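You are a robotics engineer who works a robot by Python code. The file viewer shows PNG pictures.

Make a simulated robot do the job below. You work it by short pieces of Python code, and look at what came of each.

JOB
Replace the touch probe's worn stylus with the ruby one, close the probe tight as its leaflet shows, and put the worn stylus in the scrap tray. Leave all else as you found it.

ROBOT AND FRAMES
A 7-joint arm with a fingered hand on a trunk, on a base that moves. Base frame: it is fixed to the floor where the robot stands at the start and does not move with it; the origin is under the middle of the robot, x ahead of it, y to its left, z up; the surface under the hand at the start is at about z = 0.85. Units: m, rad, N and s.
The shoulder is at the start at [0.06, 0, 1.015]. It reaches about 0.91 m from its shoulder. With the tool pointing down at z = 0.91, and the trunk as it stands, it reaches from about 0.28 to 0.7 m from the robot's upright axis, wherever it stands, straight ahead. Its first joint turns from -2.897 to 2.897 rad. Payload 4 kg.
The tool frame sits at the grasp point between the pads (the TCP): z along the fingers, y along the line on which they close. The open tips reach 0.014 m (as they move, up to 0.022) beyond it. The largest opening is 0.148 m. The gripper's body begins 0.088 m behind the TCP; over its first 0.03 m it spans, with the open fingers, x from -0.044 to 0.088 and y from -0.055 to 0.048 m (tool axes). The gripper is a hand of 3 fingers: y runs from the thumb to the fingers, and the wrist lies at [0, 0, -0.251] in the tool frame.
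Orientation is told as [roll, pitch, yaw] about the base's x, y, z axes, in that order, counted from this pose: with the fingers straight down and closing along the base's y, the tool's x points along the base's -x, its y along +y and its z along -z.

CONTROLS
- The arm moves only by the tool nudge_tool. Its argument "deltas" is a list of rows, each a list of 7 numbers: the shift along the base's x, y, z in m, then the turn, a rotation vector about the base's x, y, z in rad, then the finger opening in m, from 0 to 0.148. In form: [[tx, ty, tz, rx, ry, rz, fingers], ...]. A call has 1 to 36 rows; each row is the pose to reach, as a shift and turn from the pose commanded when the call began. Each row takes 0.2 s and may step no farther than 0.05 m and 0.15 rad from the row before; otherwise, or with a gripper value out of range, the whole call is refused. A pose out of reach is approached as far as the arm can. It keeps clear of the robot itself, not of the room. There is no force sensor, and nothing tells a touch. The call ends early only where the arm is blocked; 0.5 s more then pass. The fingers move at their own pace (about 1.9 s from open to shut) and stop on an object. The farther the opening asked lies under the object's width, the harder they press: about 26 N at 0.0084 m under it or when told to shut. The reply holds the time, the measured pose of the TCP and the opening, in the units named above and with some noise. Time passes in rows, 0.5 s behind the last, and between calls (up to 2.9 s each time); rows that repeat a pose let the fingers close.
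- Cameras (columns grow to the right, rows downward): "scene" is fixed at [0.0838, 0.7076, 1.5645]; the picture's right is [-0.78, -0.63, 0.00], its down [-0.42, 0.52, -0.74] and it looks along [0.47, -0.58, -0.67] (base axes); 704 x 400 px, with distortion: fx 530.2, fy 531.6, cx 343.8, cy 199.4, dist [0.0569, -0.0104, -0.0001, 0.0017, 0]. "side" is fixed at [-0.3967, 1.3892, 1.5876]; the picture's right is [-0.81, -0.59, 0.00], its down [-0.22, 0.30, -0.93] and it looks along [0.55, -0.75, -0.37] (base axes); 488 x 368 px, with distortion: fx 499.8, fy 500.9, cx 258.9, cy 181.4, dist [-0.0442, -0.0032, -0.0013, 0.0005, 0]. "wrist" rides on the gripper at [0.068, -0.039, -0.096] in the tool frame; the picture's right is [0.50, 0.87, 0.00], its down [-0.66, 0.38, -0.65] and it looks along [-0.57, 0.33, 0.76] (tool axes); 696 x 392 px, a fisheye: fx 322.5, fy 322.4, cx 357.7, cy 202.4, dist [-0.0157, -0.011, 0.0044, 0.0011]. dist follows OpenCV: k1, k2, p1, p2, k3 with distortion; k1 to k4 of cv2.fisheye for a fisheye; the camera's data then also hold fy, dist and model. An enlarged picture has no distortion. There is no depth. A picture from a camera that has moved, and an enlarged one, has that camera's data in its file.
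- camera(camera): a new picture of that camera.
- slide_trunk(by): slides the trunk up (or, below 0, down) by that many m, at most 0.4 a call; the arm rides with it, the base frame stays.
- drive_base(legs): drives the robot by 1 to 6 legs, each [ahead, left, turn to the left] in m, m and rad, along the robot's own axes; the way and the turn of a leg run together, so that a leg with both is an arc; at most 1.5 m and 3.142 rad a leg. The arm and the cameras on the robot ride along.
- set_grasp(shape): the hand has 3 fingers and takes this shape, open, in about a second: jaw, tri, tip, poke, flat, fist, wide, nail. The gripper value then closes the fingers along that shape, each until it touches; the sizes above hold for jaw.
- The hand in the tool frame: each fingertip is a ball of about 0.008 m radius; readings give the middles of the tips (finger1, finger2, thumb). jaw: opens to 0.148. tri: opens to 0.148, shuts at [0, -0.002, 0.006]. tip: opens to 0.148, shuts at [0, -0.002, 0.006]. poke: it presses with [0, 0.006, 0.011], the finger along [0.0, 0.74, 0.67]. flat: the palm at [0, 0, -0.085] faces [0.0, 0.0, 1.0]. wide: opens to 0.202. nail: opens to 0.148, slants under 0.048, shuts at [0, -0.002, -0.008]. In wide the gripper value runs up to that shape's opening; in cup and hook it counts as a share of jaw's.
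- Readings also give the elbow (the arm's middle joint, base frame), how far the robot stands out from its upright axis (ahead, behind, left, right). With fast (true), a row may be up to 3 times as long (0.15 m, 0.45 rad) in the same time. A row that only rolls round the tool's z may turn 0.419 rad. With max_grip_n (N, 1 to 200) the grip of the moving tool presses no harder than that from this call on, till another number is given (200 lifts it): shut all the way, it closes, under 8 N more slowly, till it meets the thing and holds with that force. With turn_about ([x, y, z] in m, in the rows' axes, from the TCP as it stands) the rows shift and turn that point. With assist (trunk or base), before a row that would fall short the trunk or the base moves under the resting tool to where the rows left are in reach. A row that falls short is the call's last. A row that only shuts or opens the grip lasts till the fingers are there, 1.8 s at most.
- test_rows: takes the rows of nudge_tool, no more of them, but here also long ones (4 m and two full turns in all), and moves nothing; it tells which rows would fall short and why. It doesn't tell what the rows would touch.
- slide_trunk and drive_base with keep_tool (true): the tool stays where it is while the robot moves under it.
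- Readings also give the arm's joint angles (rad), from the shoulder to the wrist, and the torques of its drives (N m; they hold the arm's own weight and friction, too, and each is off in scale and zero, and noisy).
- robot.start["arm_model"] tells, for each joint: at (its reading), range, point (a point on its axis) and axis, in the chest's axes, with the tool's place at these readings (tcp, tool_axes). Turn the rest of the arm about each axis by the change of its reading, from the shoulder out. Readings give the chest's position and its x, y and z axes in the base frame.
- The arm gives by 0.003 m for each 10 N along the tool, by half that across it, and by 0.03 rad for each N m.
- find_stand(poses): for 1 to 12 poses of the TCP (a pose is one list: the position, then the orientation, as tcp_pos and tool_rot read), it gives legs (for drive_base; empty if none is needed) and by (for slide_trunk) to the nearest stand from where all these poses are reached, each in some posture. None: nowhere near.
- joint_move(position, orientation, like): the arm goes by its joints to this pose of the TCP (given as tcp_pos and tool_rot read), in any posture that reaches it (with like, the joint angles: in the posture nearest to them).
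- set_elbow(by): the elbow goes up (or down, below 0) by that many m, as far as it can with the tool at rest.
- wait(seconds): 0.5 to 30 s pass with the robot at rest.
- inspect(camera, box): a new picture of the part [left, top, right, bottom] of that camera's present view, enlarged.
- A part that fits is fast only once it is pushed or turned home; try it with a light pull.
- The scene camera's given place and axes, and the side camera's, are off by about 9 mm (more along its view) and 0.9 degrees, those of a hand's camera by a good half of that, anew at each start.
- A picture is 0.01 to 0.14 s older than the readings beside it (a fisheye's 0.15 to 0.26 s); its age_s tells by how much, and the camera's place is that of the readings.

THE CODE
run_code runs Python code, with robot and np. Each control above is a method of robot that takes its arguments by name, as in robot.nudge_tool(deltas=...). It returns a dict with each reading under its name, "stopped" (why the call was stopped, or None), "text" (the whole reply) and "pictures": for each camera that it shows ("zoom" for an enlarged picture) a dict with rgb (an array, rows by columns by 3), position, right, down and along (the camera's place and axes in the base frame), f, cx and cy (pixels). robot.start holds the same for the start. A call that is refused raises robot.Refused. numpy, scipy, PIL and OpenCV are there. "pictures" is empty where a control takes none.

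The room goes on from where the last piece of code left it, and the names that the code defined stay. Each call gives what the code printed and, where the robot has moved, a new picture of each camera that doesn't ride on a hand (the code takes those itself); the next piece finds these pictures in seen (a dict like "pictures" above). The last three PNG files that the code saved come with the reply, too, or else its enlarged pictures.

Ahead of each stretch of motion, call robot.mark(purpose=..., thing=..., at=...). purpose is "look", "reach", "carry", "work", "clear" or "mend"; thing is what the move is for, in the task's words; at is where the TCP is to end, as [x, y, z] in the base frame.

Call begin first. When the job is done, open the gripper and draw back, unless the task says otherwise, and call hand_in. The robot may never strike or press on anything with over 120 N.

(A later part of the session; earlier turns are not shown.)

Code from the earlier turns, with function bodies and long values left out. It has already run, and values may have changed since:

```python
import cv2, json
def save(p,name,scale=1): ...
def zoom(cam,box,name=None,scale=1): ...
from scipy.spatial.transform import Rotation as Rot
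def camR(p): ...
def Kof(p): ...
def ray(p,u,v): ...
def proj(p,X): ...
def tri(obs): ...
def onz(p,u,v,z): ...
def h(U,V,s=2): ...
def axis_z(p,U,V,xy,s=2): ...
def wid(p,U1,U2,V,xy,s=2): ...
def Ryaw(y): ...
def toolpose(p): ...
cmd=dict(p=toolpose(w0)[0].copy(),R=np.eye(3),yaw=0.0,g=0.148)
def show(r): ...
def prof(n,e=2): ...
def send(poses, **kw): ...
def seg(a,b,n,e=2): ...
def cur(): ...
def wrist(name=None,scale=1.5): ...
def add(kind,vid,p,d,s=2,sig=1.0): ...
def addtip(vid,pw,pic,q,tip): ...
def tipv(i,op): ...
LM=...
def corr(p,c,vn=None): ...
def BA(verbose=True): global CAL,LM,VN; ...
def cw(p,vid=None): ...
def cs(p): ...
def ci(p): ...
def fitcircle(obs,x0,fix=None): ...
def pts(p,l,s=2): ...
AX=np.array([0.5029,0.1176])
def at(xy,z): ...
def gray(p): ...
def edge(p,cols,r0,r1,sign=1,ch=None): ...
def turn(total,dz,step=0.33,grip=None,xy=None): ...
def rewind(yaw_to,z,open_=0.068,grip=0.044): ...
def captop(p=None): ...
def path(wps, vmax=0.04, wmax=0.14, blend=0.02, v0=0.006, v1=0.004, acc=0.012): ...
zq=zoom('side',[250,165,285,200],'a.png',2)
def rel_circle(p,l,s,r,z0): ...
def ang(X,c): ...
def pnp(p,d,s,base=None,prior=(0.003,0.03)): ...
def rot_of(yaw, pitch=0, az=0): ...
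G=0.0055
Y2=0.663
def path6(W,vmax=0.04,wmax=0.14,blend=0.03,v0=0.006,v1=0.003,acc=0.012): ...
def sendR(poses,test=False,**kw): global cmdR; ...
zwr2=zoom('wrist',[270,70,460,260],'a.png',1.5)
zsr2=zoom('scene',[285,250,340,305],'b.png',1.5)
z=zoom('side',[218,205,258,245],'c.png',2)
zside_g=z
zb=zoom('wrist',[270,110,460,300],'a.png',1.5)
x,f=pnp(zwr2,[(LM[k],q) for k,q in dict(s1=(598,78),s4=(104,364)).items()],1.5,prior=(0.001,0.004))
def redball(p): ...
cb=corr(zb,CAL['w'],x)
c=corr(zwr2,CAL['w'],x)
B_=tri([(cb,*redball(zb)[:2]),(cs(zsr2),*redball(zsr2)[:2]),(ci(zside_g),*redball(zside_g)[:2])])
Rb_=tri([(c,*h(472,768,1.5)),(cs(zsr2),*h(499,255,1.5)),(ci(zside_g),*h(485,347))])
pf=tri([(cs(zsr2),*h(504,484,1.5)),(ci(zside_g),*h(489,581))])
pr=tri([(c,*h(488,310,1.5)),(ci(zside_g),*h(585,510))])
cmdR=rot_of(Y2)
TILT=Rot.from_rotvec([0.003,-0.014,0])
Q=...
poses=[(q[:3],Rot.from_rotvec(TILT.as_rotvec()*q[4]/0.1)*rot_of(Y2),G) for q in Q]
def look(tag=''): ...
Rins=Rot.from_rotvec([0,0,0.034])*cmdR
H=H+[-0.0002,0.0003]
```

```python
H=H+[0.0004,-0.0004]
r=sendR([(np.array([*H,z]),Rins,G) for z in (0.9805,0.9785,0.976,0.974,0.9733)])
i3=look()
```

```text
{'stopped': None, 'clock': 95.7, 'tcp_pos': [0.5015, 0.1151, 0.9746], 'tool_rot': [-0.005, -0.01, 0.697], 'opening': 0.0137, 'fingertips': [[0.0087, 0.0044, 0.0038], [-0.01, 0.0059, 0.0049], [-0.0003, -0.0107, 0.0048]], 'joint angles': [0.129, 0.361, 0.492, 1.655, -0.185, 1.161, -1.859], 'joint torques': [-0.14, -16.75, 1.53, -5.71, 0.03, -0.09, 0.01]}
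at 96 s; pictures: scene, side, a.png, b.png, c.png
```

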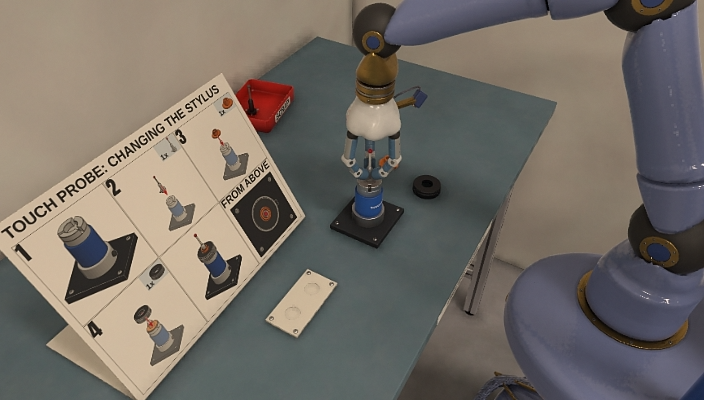

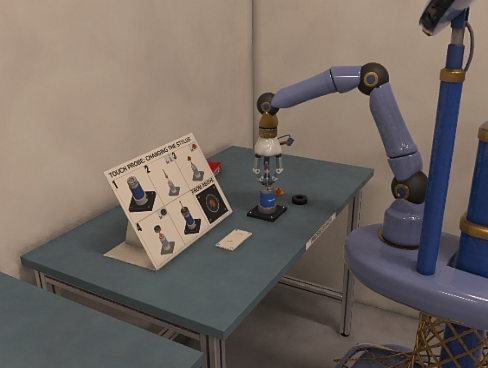

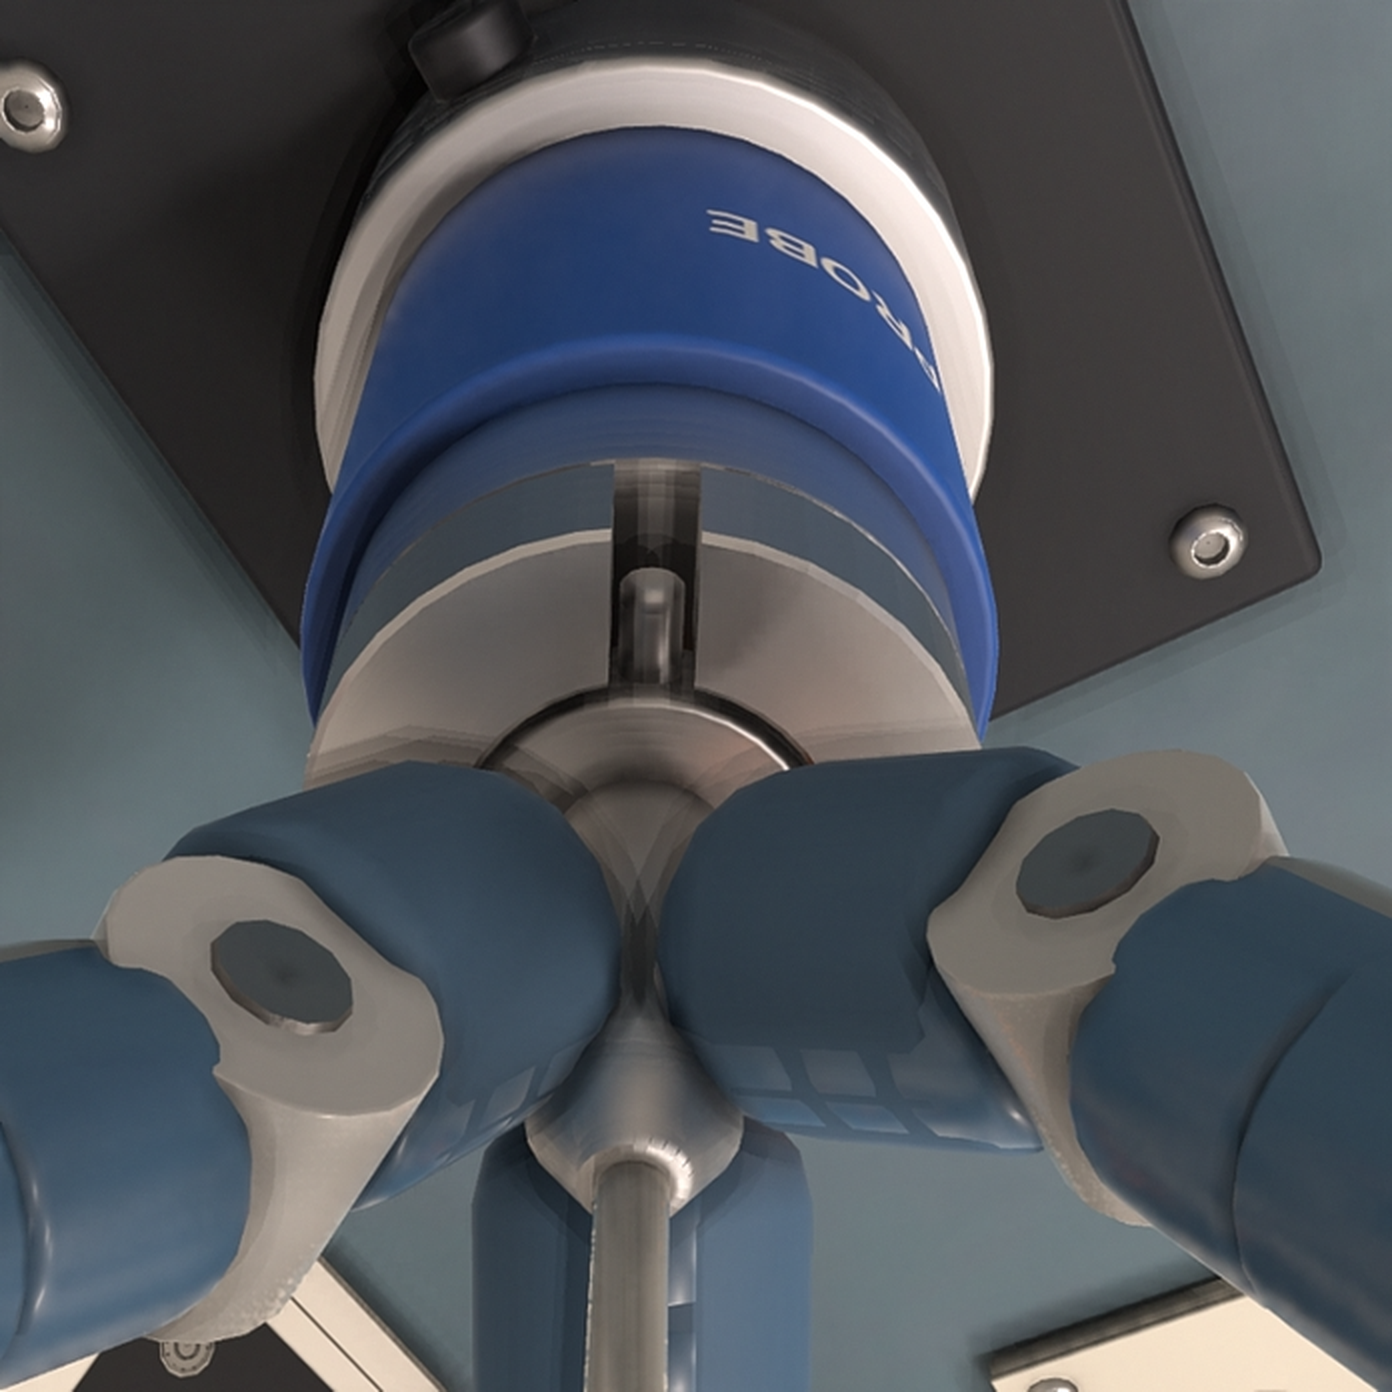

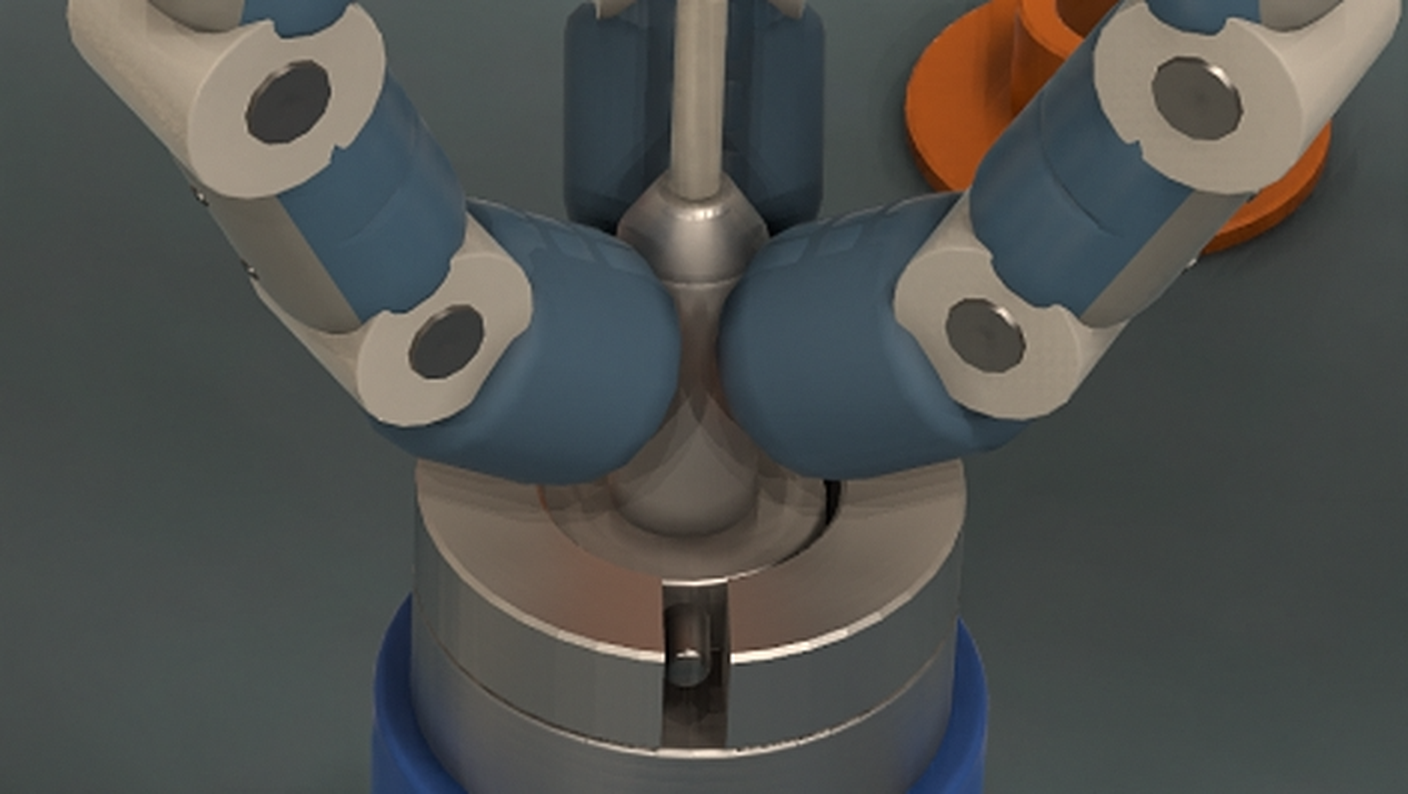

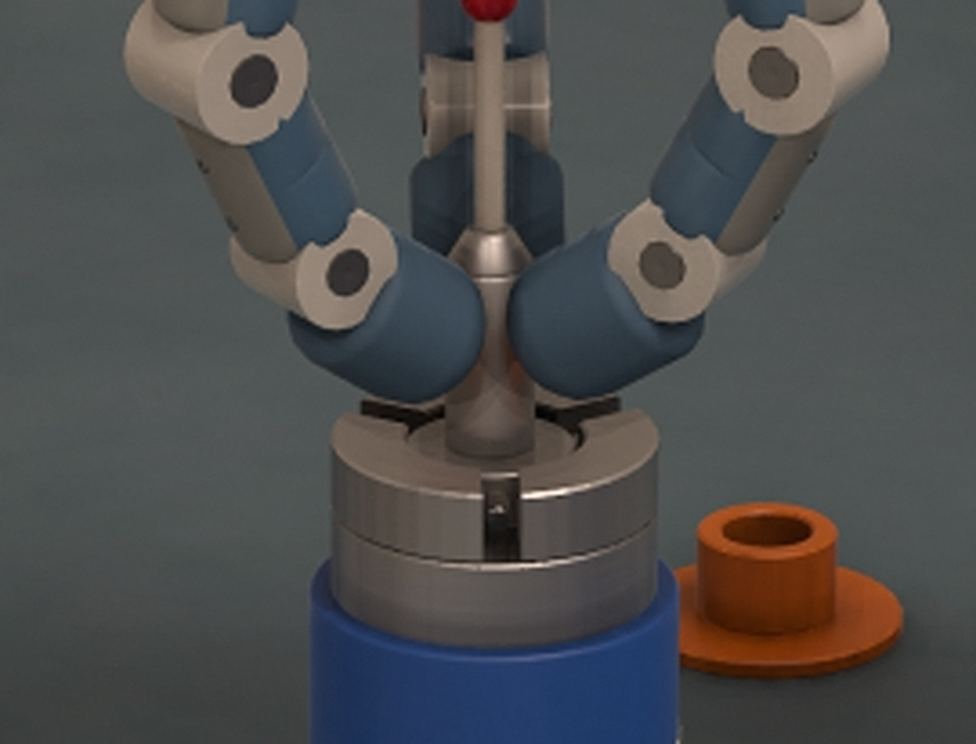

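```python
print('rod base now',axis_z(ci(i3[2]),489,229,AX)[0],'worn',axis_z(ci(zq),486,260,AX)[0])
robot.mark(purpose='work',thing='press the ruby stylus home',at=[0.502,0.117,0.973])
H2=H+[-0.0003,-0.0002]
r=sendR([(np.array([*H2,z]),Rins,G) for z in (0.9722,0.9714)])
z1=zoom('side',[250,165,285,200])
robot.mark(purpose='clear',thing='ruby stylus',at=[0.502,0.117,1.05])
r=sendR([(np.array([*H2,0.9722]),Rins,0.014),(np.array([*H2,0.9722]),Rins,0.036)])
z2=zoom('side',[250,165,285,200],'a.png',2); save(zq,'b.png',2); zwi=zoom('wrist',[270,70,460,260],'c.png',1.5)
for p in (z1,z2): u,v,_=redball(p); print(u,v,axis_z(ci(p),u,v,AX,1)[0])
```

```text
rod base now [0.5033 0.1179 0.9828] worn [0.5022 0.1171 0.9827]
{'stopped': None, 'clock': 96.2, 'tcp_pos': [0.5012, 0.115, 0.9742], 'tool_rot': [-0.005, -0.012, 0.697], 'opening': 0.0137, 'fingertips': [[0.0087, 0.0044, 0.0038], [-0.01, 0.0059, 0.0049], [0.0002, -0.0105, 0.0039]], 'joint angles': [0.129, 0.361, 0.492, 1.658, -0.185, 1.157, -1.859], 'joint torques': [-0.53, -13.14, 0.93, -4.58, -0.01, -0.13, 0.05]}
{'stopped': None, 'clock': 97.7, 'tcp_pos': [0.5008, 0.1159, 0.9735], 'tool_rot': [-0.005, -0.01, 0.697], 'opening': 0.0355, 'fingertips': [[0.0219, 0.0136, 0.0059], [-0.022, 0.0124, 0.0056], [0.0005, -0.0258, 0.0067]], 'joint angles': [0.129, 0.363, 0.49, 1.658, -0.185, 1.155, -1.859], 'joint torques': [-0.09, -16.97, 1.43, -6.15, 0.0, -0.06, 0.0]}
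241.55742296918766 31.067226890756302 [0.5026 0.1174 1.0154]
240.29519268970995 30.786650774731825 [0.5029 0.1176 1.0155]
at 98 s; pictures: scene, side, a.png, b.png, c.png
```

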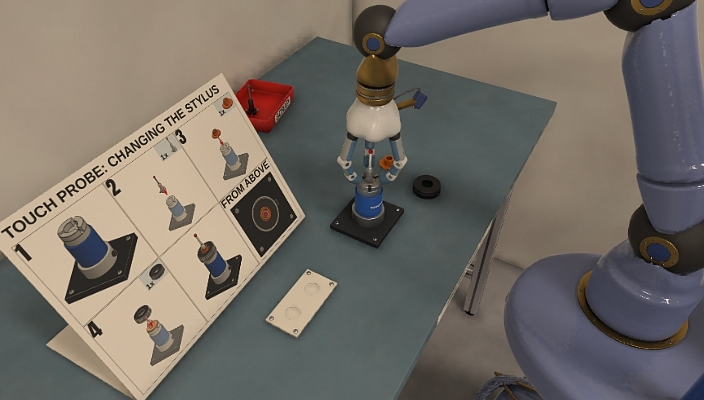

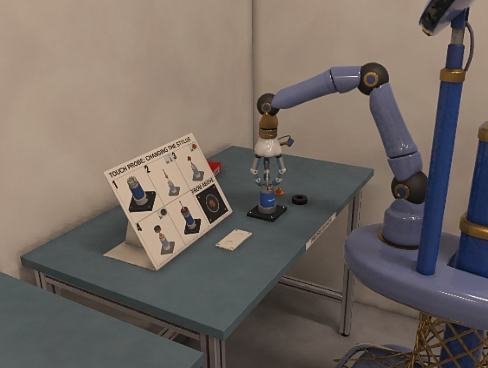

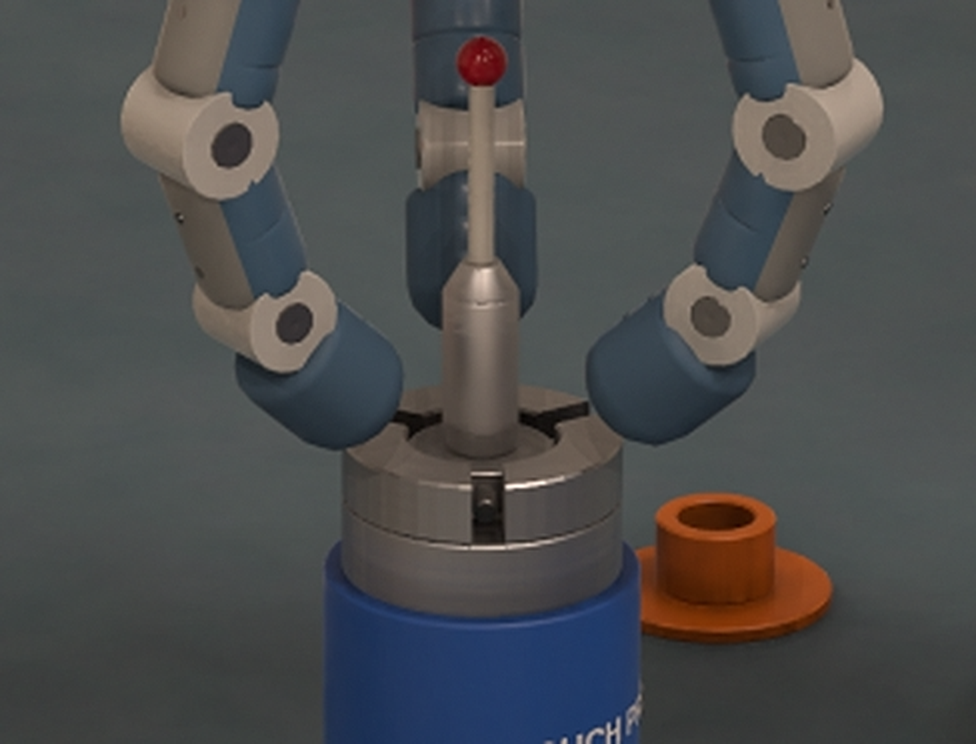

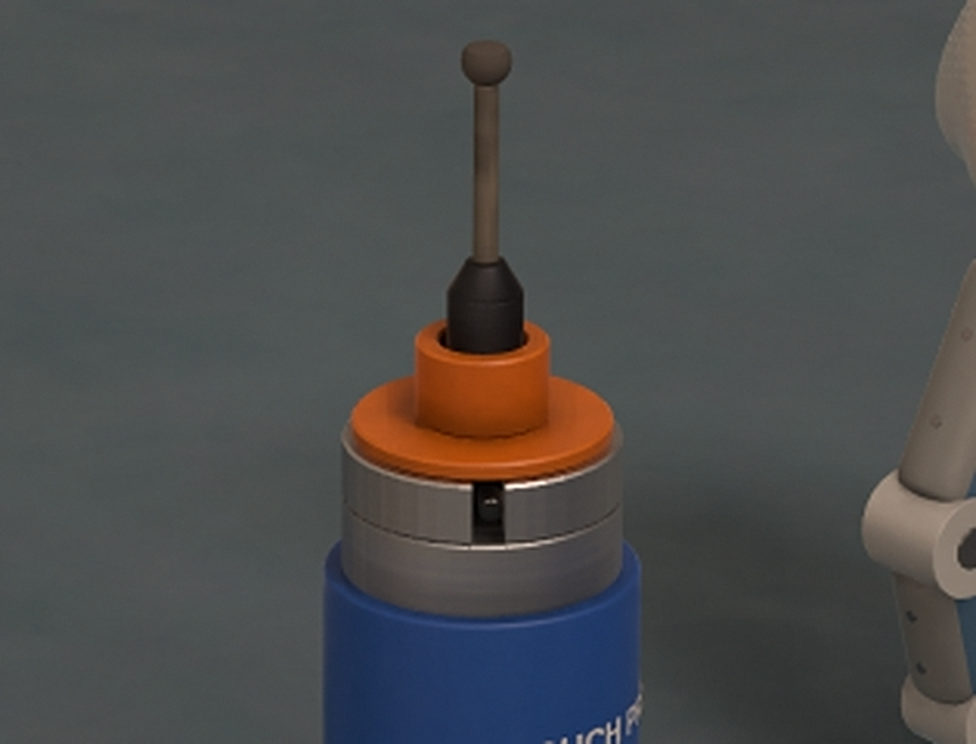

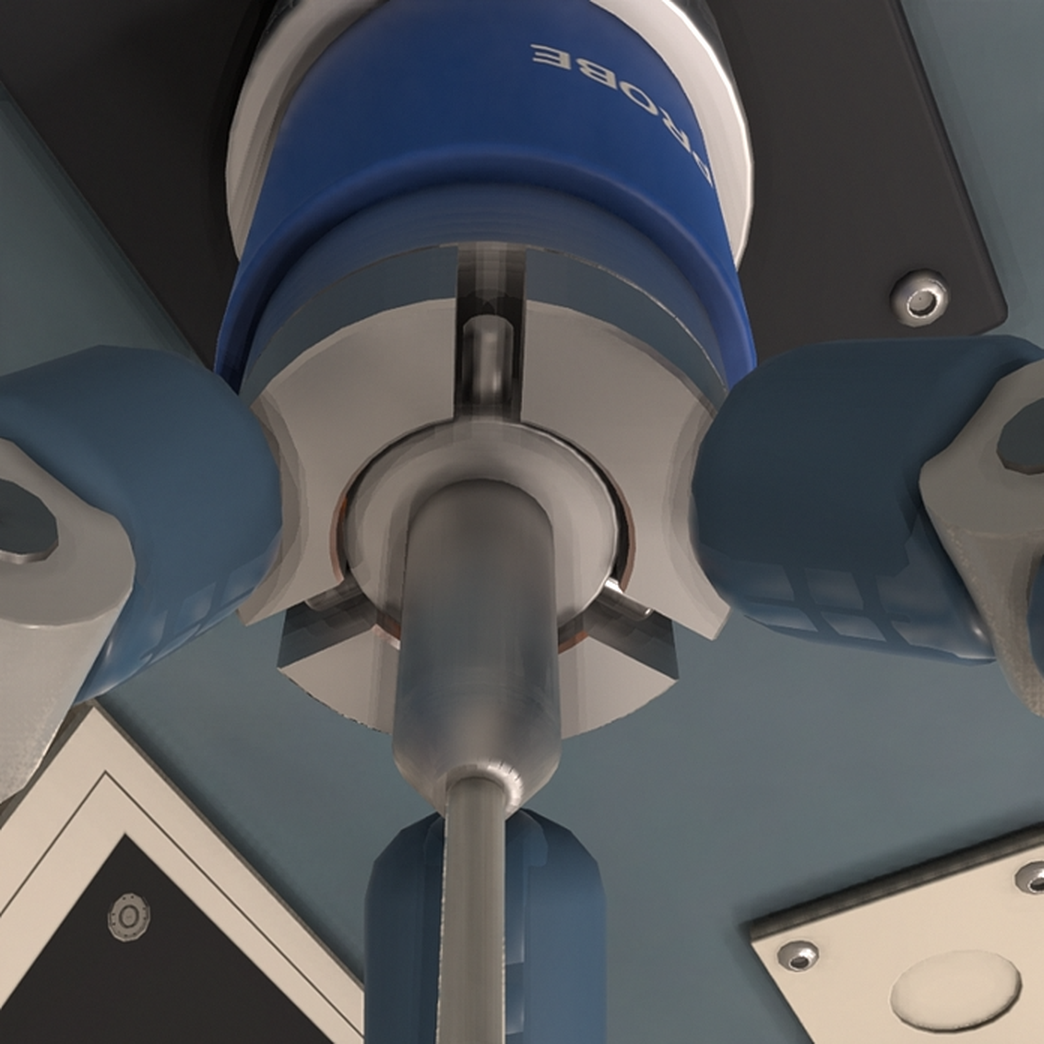

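```python
Y3=0.697
robot.mark(purpose='reach',thing='orange sleeve',at=[0.571,-0.051,0.869])
SG=np.array([0.5706,-0.0508])
Q=path6([[*cmd['p'],0,0.1,0.036],[*cmd['p'][:2],1.066,0,0.1,0.038],[*SG,1.02,0,0,0.04],[*SG,0.8685,0,0,0.04]],v0=0.008,v1=0.0015,blend=0.022)
print(Q.round(3))
tv=(cmdR*rot_of(Y3).inv()).as_rotvec()
poses=[(q[:3],Rot.from_rotvec(tv*q[4]/0.1)*rot_of(Y3),q[5]) for q in Q]; poses.append(poses[-1])
r=sendR(poses); cmd['yaw']=Y3
zw_=zoom('wrist',[270,90,460,280],'a.png',1.5); zs_=zoom('scene',[368,140,412,184],'b.png',1.5)
```

```text
[[ 0.502  0.116  0.98   0.     0.1    0.036]
 [ 0.502  0.116  0.999  0.     0.1    0.037]
 [ 0.502  0.116  1.03   0.     0.1    0.037]
 [ 0.506  0.105  1.062  0.     0.093  0.038]
 [ 0.521  0.07   1.053  0.     0.072  0.039]
 [ 0.535  0.036  1.044  0.     0.052  0.039]
 [ 0.549  0.001  1.034  0.     0.031  0.039]
 [ 0.563 -0.033  1.025  0.     0.01   0.04 ]
 [ 0.571 -0.051  0.995  0.     0.     0.04 ]
 [ 0.571 -0.051  0.956  0.     0.     0.04 ]
 [ 0.571 -0.051  0.923  0.     0.     0.04 ]
 [ 0.571 -0.051  0.897  0.     0.     0.04 ]
 [ 0.571 -0.051  0.879  0.     0.     0.04 ]
 [ 0.571 -0.051  0.87   0.     0.     0.04 ]
 [ 0.571 -0.051  0.868  0.     0.     0.04 ]]
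{'stopped': None, 'clock': 101.0, 'tcp_pos': [0.5694, -0.0518, 0.8685], 'tool_rot': [0.001, -0.001, 0.699], 'opening': 0.0402, 'fingertips': [[0.0239, 0.0139, 0.0058], [-0.0243, 0.0145, 0.0057], [0.0001, -0.0284, 0.0056]], 'joint angles': [0.354, 0.639, 0.365, 1.548, -0.255, 1.002, -2.185], 'joint torques': [0.04, -22.35, 1.89, -5.43, 0.01, -0.12, 0.01]}
at 101 s; pictures: scene, side, a.png, b.png
```

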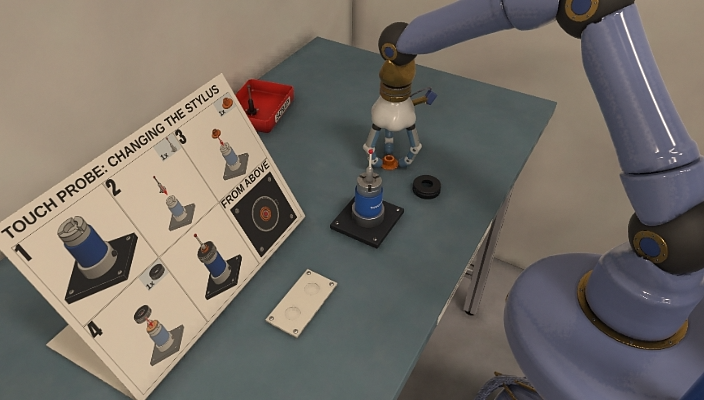

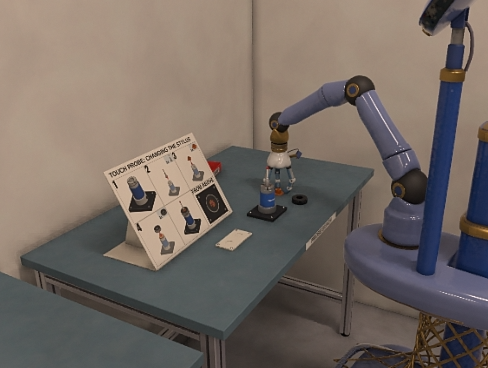

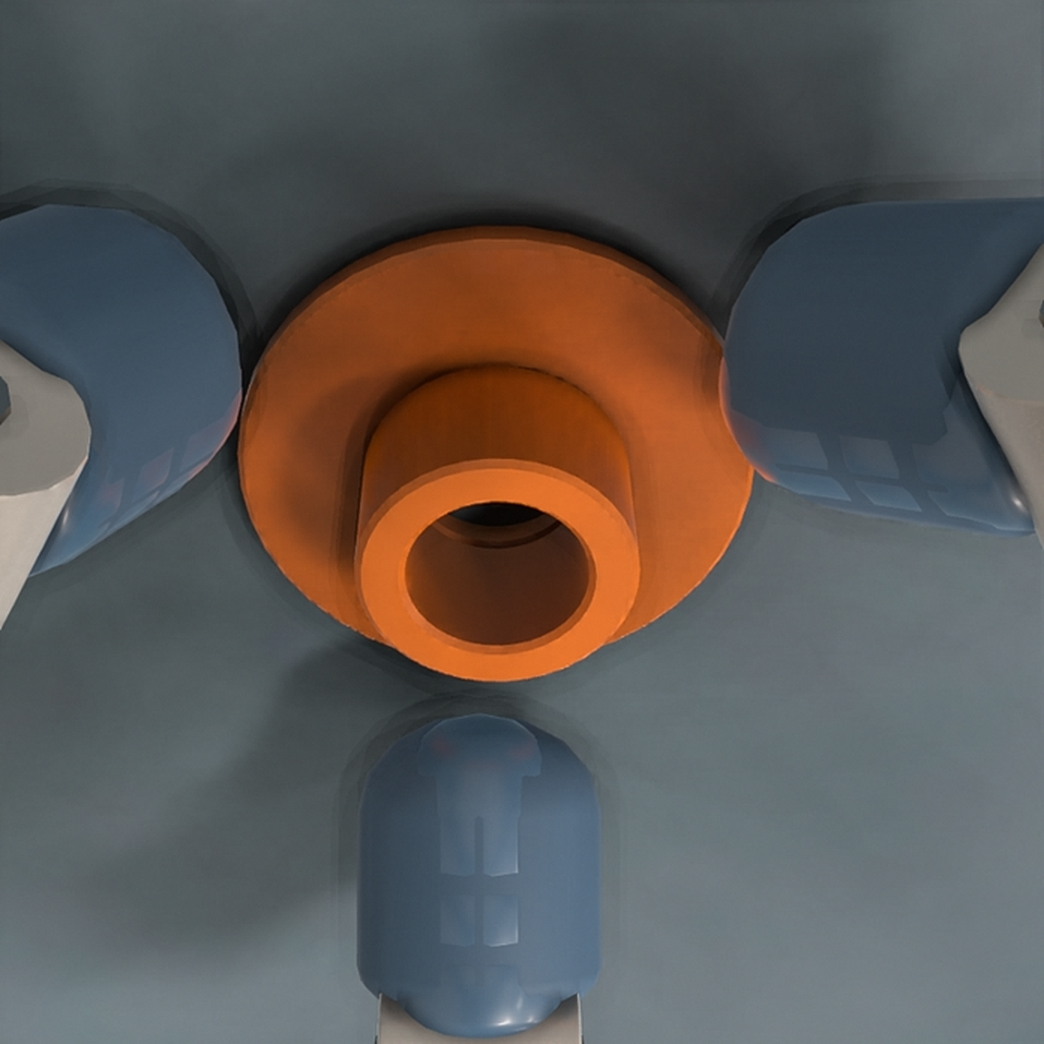

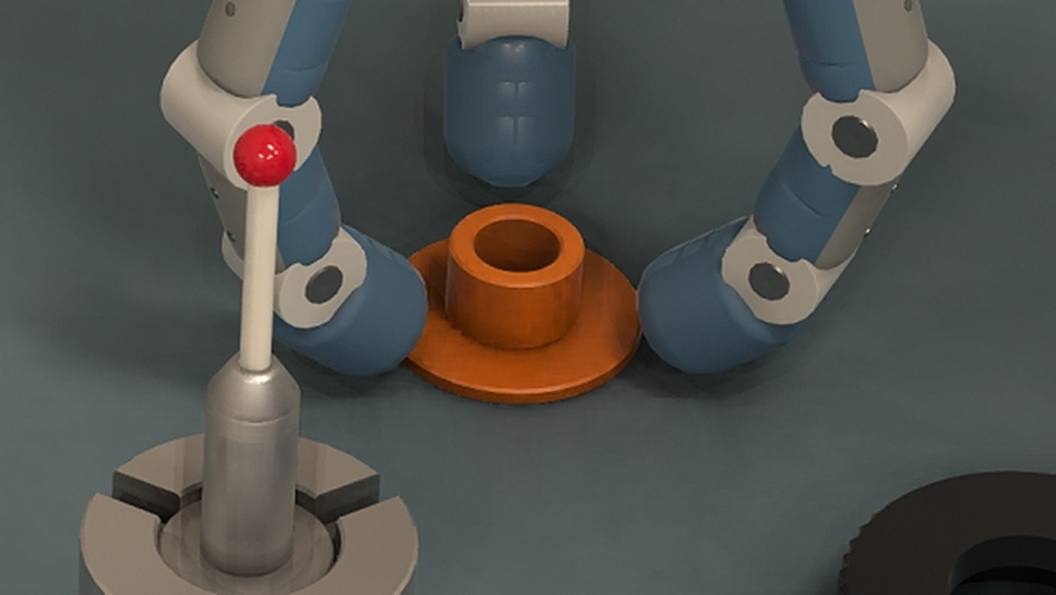

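```python
rel,ab,f=rel_circle(zw_,[(355,570),(639,570),(497,459),(497,681)],1.5,0.0105,0.868); print(rel,ab,f)
g=cmd['p']+[*(np.clip(rel[:2],-0.002,0.002)*0.8),0]; print(g)
GS=0.0155
r=send([(g,Y3,0.028),(g,Y3,GS)])
zh_=zoom('wrist',[270,90,460,280],'a.png',1.5); zs_=zoom('scene',[368,140,412,184],'b.png',1.5)
```

```text
[ 0.0017  0.0035 -0.0044] [ 0.5717 -0.0483  0.8641] [-0.02 -0.02  0.02  0.01 -0.  ]
[ 0.572  -0.0492  0.8685]
{'stopped': None, 'clock': 102.5, 'tcp_pos': [0.571, -0.0497, 0.87], 'tool_rot': [0.001, -0.001, 0.699], 'opening': 0.0202, 'fingertips': [[0.0121, 0.0065, 0.0042], [-0.014, 0.0076, 0.0038], [0.0002, -0.0138, 0.0042]], 'joint angles': [0.349, 0.641, 0.365, 1.545, -0.255, 1.004, -2.182], 'joint torques': [-0.06, -21.82, 2.0, -5.71, 0.01, -0.07, 0.0]}
at 102 s; pictures: scene, side, a.png, b.png
```

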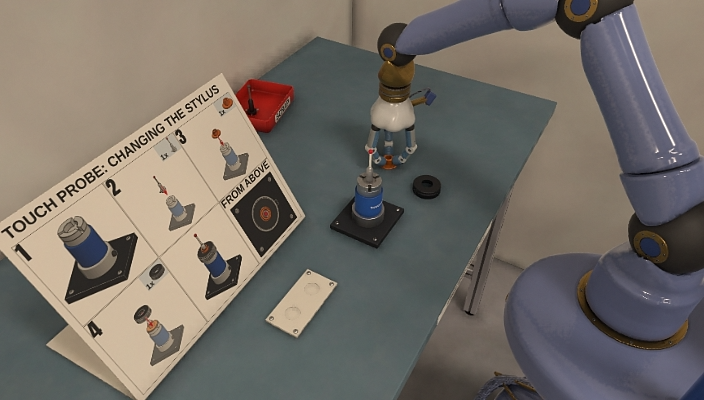

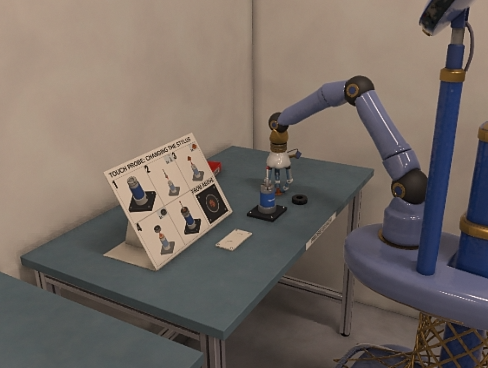

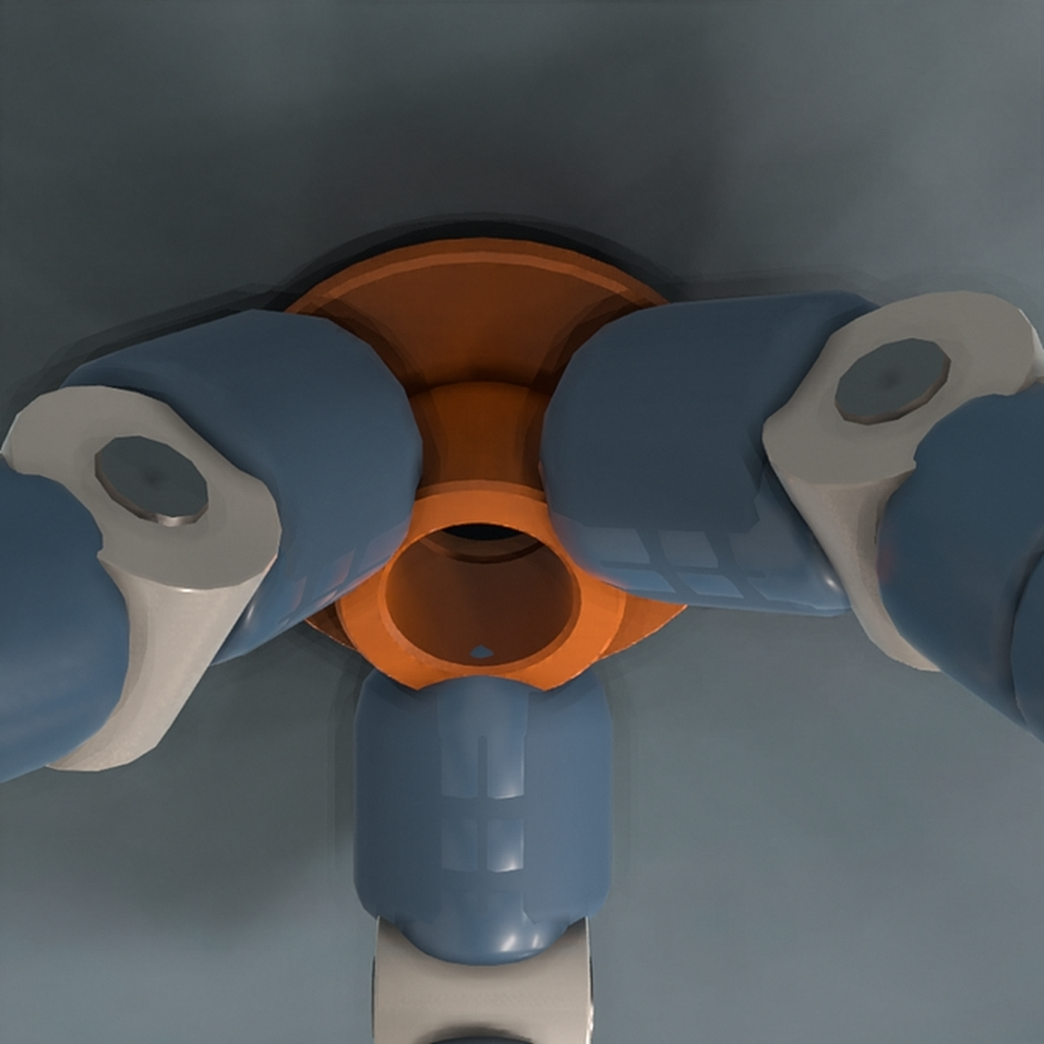

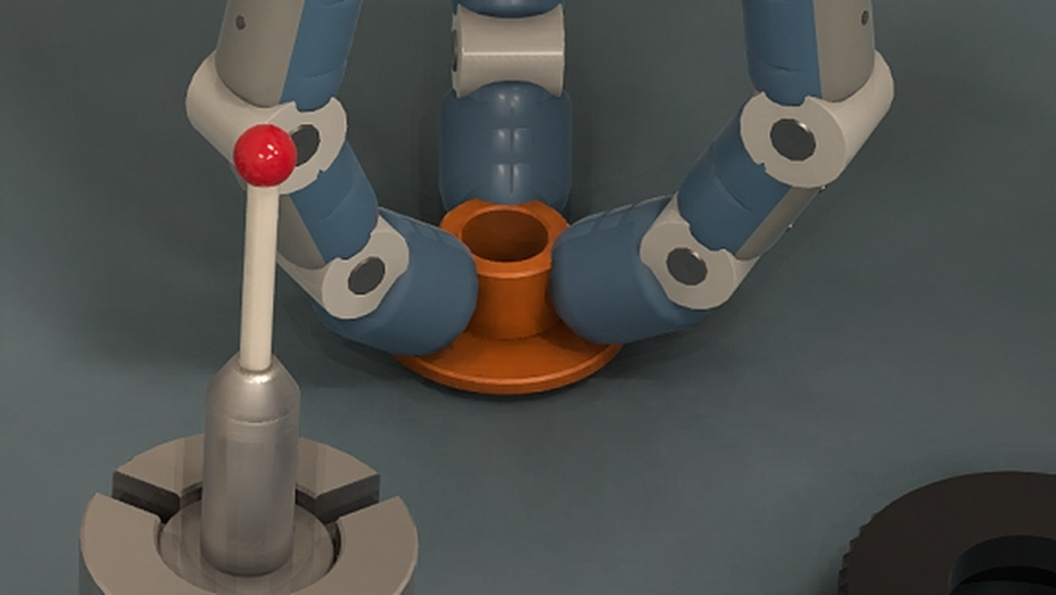

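```python
x,f=fitcircle(pts(cw(zh_),[(378,598),(582,598),(480,523),(480,676)],1.5)+pts(cs(zs_),[(459,234),(549,238),(504,207),(503,265)],1.5),[.572,-.049,.869,.0072]); print(x,f,toolpose(zh_)[0],cmd['p'])
off=x[:3]-cmd['p']; print(off)
HS=AX-off[:2]; print(HS)
zb_=0.9542+0.0152-off[2]   # TCP height with the flange on the seat
print(zb_)
robot.mark(purpose='carry',thing='orange sleeve over the ruby stylus',at=[0.503,0.118,0.971])
ps=path([([*cmd['p'][:2],0.95],Y3,GS),([0.545,0.02,1.056],Y3,GS),([*HS,1.058],Y3,GS),([*HS,zb_+0.0695],Y3,GS)],blend=0.03,v0=0.005,v1=0.0015); ps.append(ps[-1])
for p in ps: print(p[0])
r=send(ps)
j1=(zoom('wrist',[270,90,460,280],'a.png',1.5),zoom('scene',[352,125,392,165],'b.png',1.5),zoom('side',[252,148,282,178],'c.png',2))
```

```text
[ 0.573  -0.0461  0.868   0.0073] [ 0.89 -0.5  -0.37  0.49 -1.04  0.47 -0.31  0.38] [ 0.5707 -0.0497  0.8702] [ 0.572  -0.0492  0.8685]
[ 0.0011  0.0031 -0.0005]
[0.5018 0.1145]
0.9699482855789674
[ 0.572  -0.0492  0.8732]
[ 0.572  -0.0492  0.8892]
[ 0.572  -0.0492  0.9164]
[ 0.5698 -0.0437  0.9533]
[ 0.5629 -0.026   0.9856]
[ 0.5551 -0.0059  1.0164]
[0.5463 0.0162 1.0453]
[0.5321 0.0483 1.0566]
[0.5184 0.0783 1.0572]
[0.5079 0.1011 1.0569]
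[0.5019 0.1144 1.0502]
[0.5018 0.1145 1.0409]
[0.5018 0.1145 1.0394]
[0.5018 0.1145 1.0394]
{'stopped': None, 'clock': 105.8, 'tcp_pos': [0.5009, 0.1141, 1.0408], 'tool_rot': [0.001, -0.001, 0.699], 'opening': 0.0189, 'fingertips': [[0.0121, 0.0065, 0.0042], [-0.0154, 0.0077, 0.0053], [-0.0007, -0.014, 0.0049]], 'joint angles': [0.129, 0.323, 0.497, 1.499, -0.155, 1.36, -1.89], 'joint torques': [-0.03, -16.81, 1.42, -6.32, 0.04, -0.07, 0.01]}
at 106 s; pictures: scene, side, a.png, b.png, c.png
```

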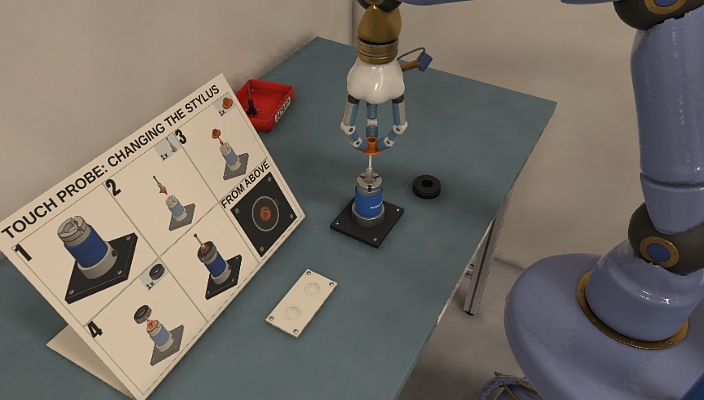

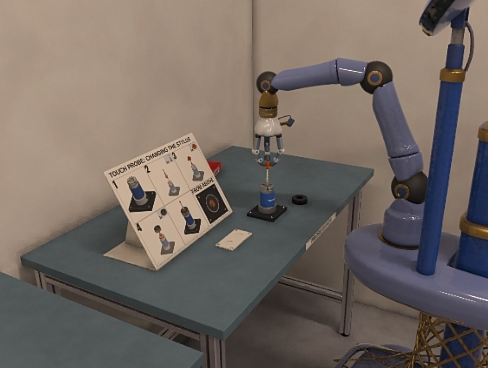

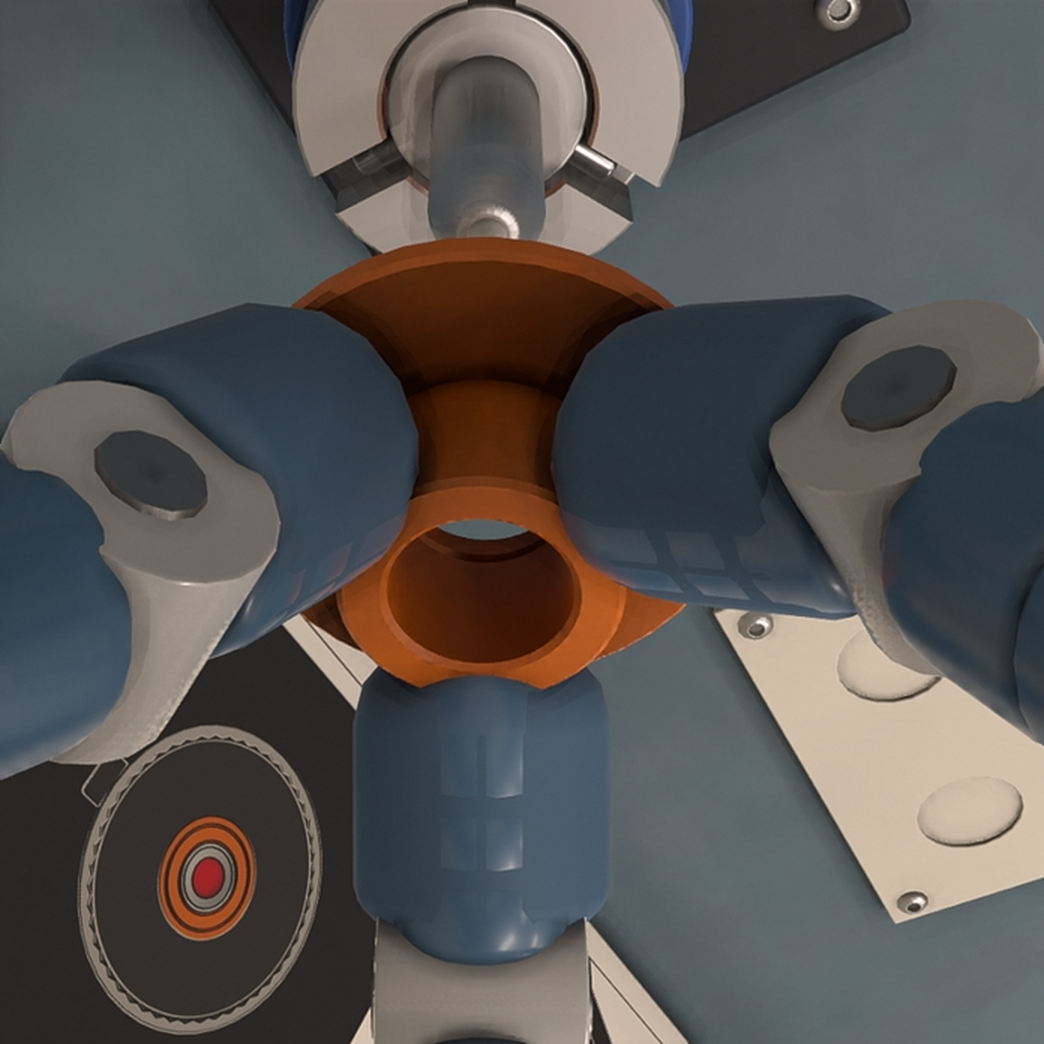

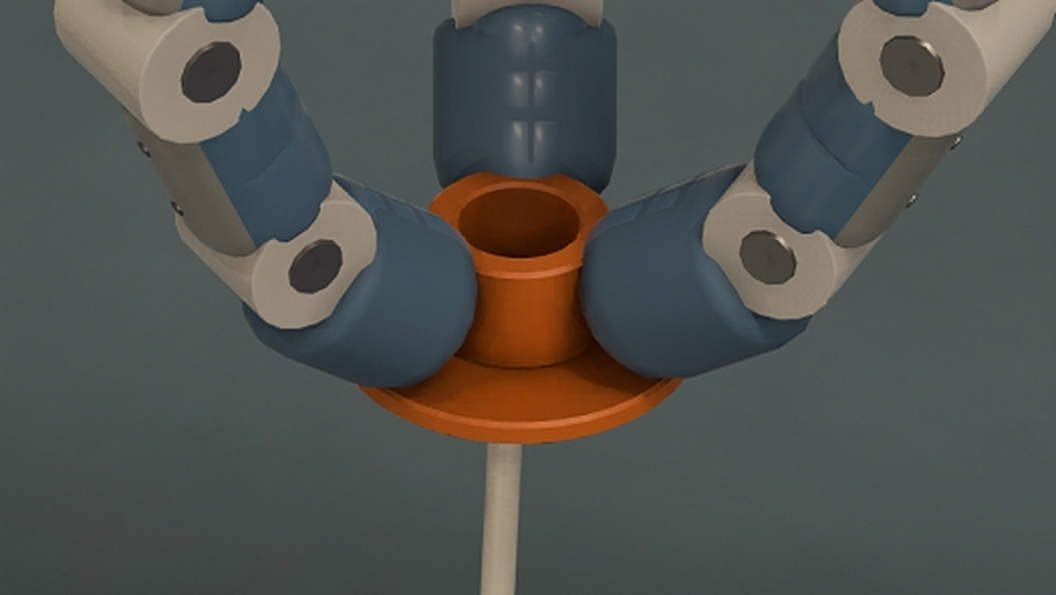

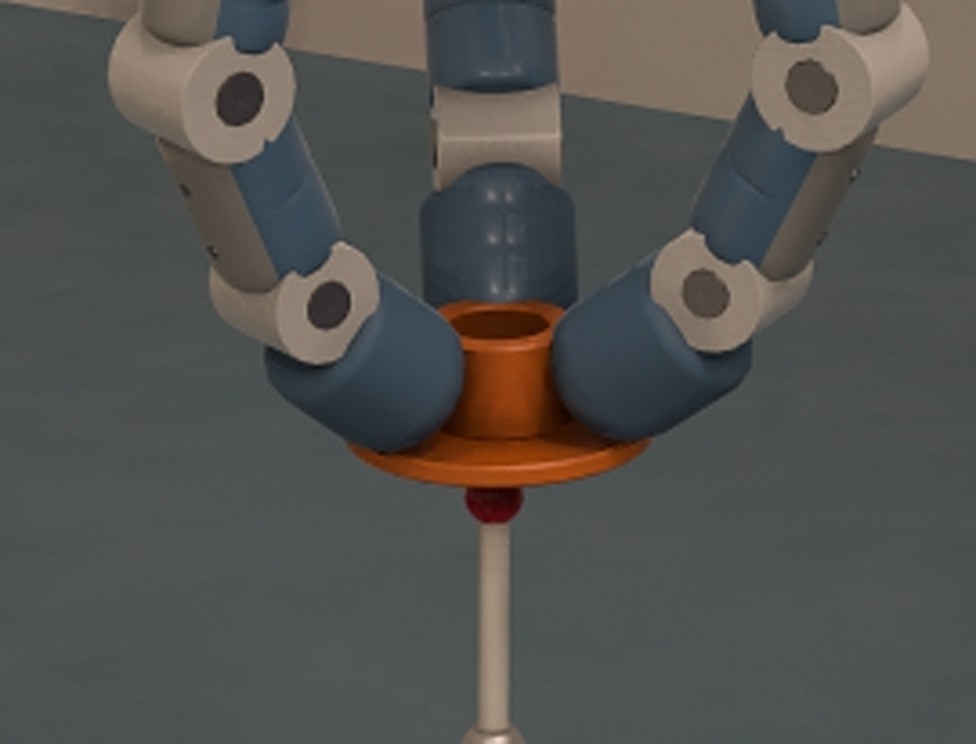

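```python
w_,s_,d_=j1
def lateral(p,uv_obj,uv_ref,s,zo,zr):
    # sideways offset (along the camera's horizontal right) of a point at height zo from a reference at height zr
    a=onz(p,*h(*uv_obj,s),zo); b=onz(p,*h(*uv_ref,s),zr)
    v=(b-p['position'])[:2]; v/=np.linalg.norm(v); n=np.array([v[1],-v[0]])
    return n,float((a-b)[:2]@n),float((a-b)[:2]@v)
L=[lateral(cw(w_),(480,596),(488,226),1.5,1.0385,0.983),lateral(cs(s_),(519,217),(498,590),1.5,1.0385,0.99),lateral(ci(d_),(499,323),(494,497),2,1.0385,1.0155)]
print(L)
print('top centre',tri([(cs(s_),*h(519,217,1.5)),(ci(d_),*h(499,323)),(cw(w_),*h(480,596,1.5))]), axis_z(ci(d_),499,323,AX)[0], axis_z(cs(s_),519,217,AX,1.5)[0])
print(proj(cs(s_),[[*AX,z] for z in (0.99,1.0155,1.026,1.0385)])*1.5+.25)
A=np.array([l[0] for l in L]); b=np.array([l[1] for l in L]); dxy=np.linalg.lstsq(A,b,rcond=None)[0]; print('sleeve - stylus',dxy)
```

```text
[(array([ 0.9421, -0.3354]), 0.0005993417604499149, 0.0012657102250973192), (array([-0.8168, -0.5769]), 0.000524927755254583, 0.005742153861312931), (array([-0.8144, -0.5803]), 0.0005595022806245916, 0.003981453507263168)]
top centre (array([0.5034, 0.1162, 1.0393]), [0.0003411481962683503, 0.0002504675283773705, 0.0005845033912065508]) [0.5024 0.1172 1.0396] [0.5023 0.1172 1.0401]
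[[496.703  569.6819]
 [504.3611 393.0693]
 [507.6015 318.3399]
 [511.5277 227.7928]]
sleeve - stylus [ 0.0002 -0.0012]
at 106 s; pictures: none, as the robot has not moved
```

```python
HS=HS+[-0.0002,0.0012]
ps=[(np.array([*HS,z]),Y3,GS) for z in (1.038,1.033,1.023,1.012,1.002,0.995,0.988,0.981,0.975,0.971,0.9695)]
r=send(ps)
j2=(zoom('wrist',[270,90,460,280],'a.png',1.5),zoom('scene',[350,150,390,195],'b.png',1.5),zoom('side',[250,165,285,200],'c.png',2))
```

```text
{'stopped': None, 'clock': 108.5, 'tcp_pos': [0.5016, 0.1151, 0.9697], 'tool_rot': [0.001, -0.001, 0.699], 'opening': 0.0195, 'fingertips': [[0.0126, 0.0073, 0.0056], [-0.0134, 0.0087, 0.0043], [-0.0007, -0.014, 0.0049]], 'joint angles': [0.122, 0.372, 0.483, 1.655, -0.185, 1.162, -1.862], 'joint torques': [0.01, -17.68, 1.51, -6.12, 0.07, -0.04, 0.01]}
at 108 s; pictures: scene, side, a.png, b.png, c.png
```

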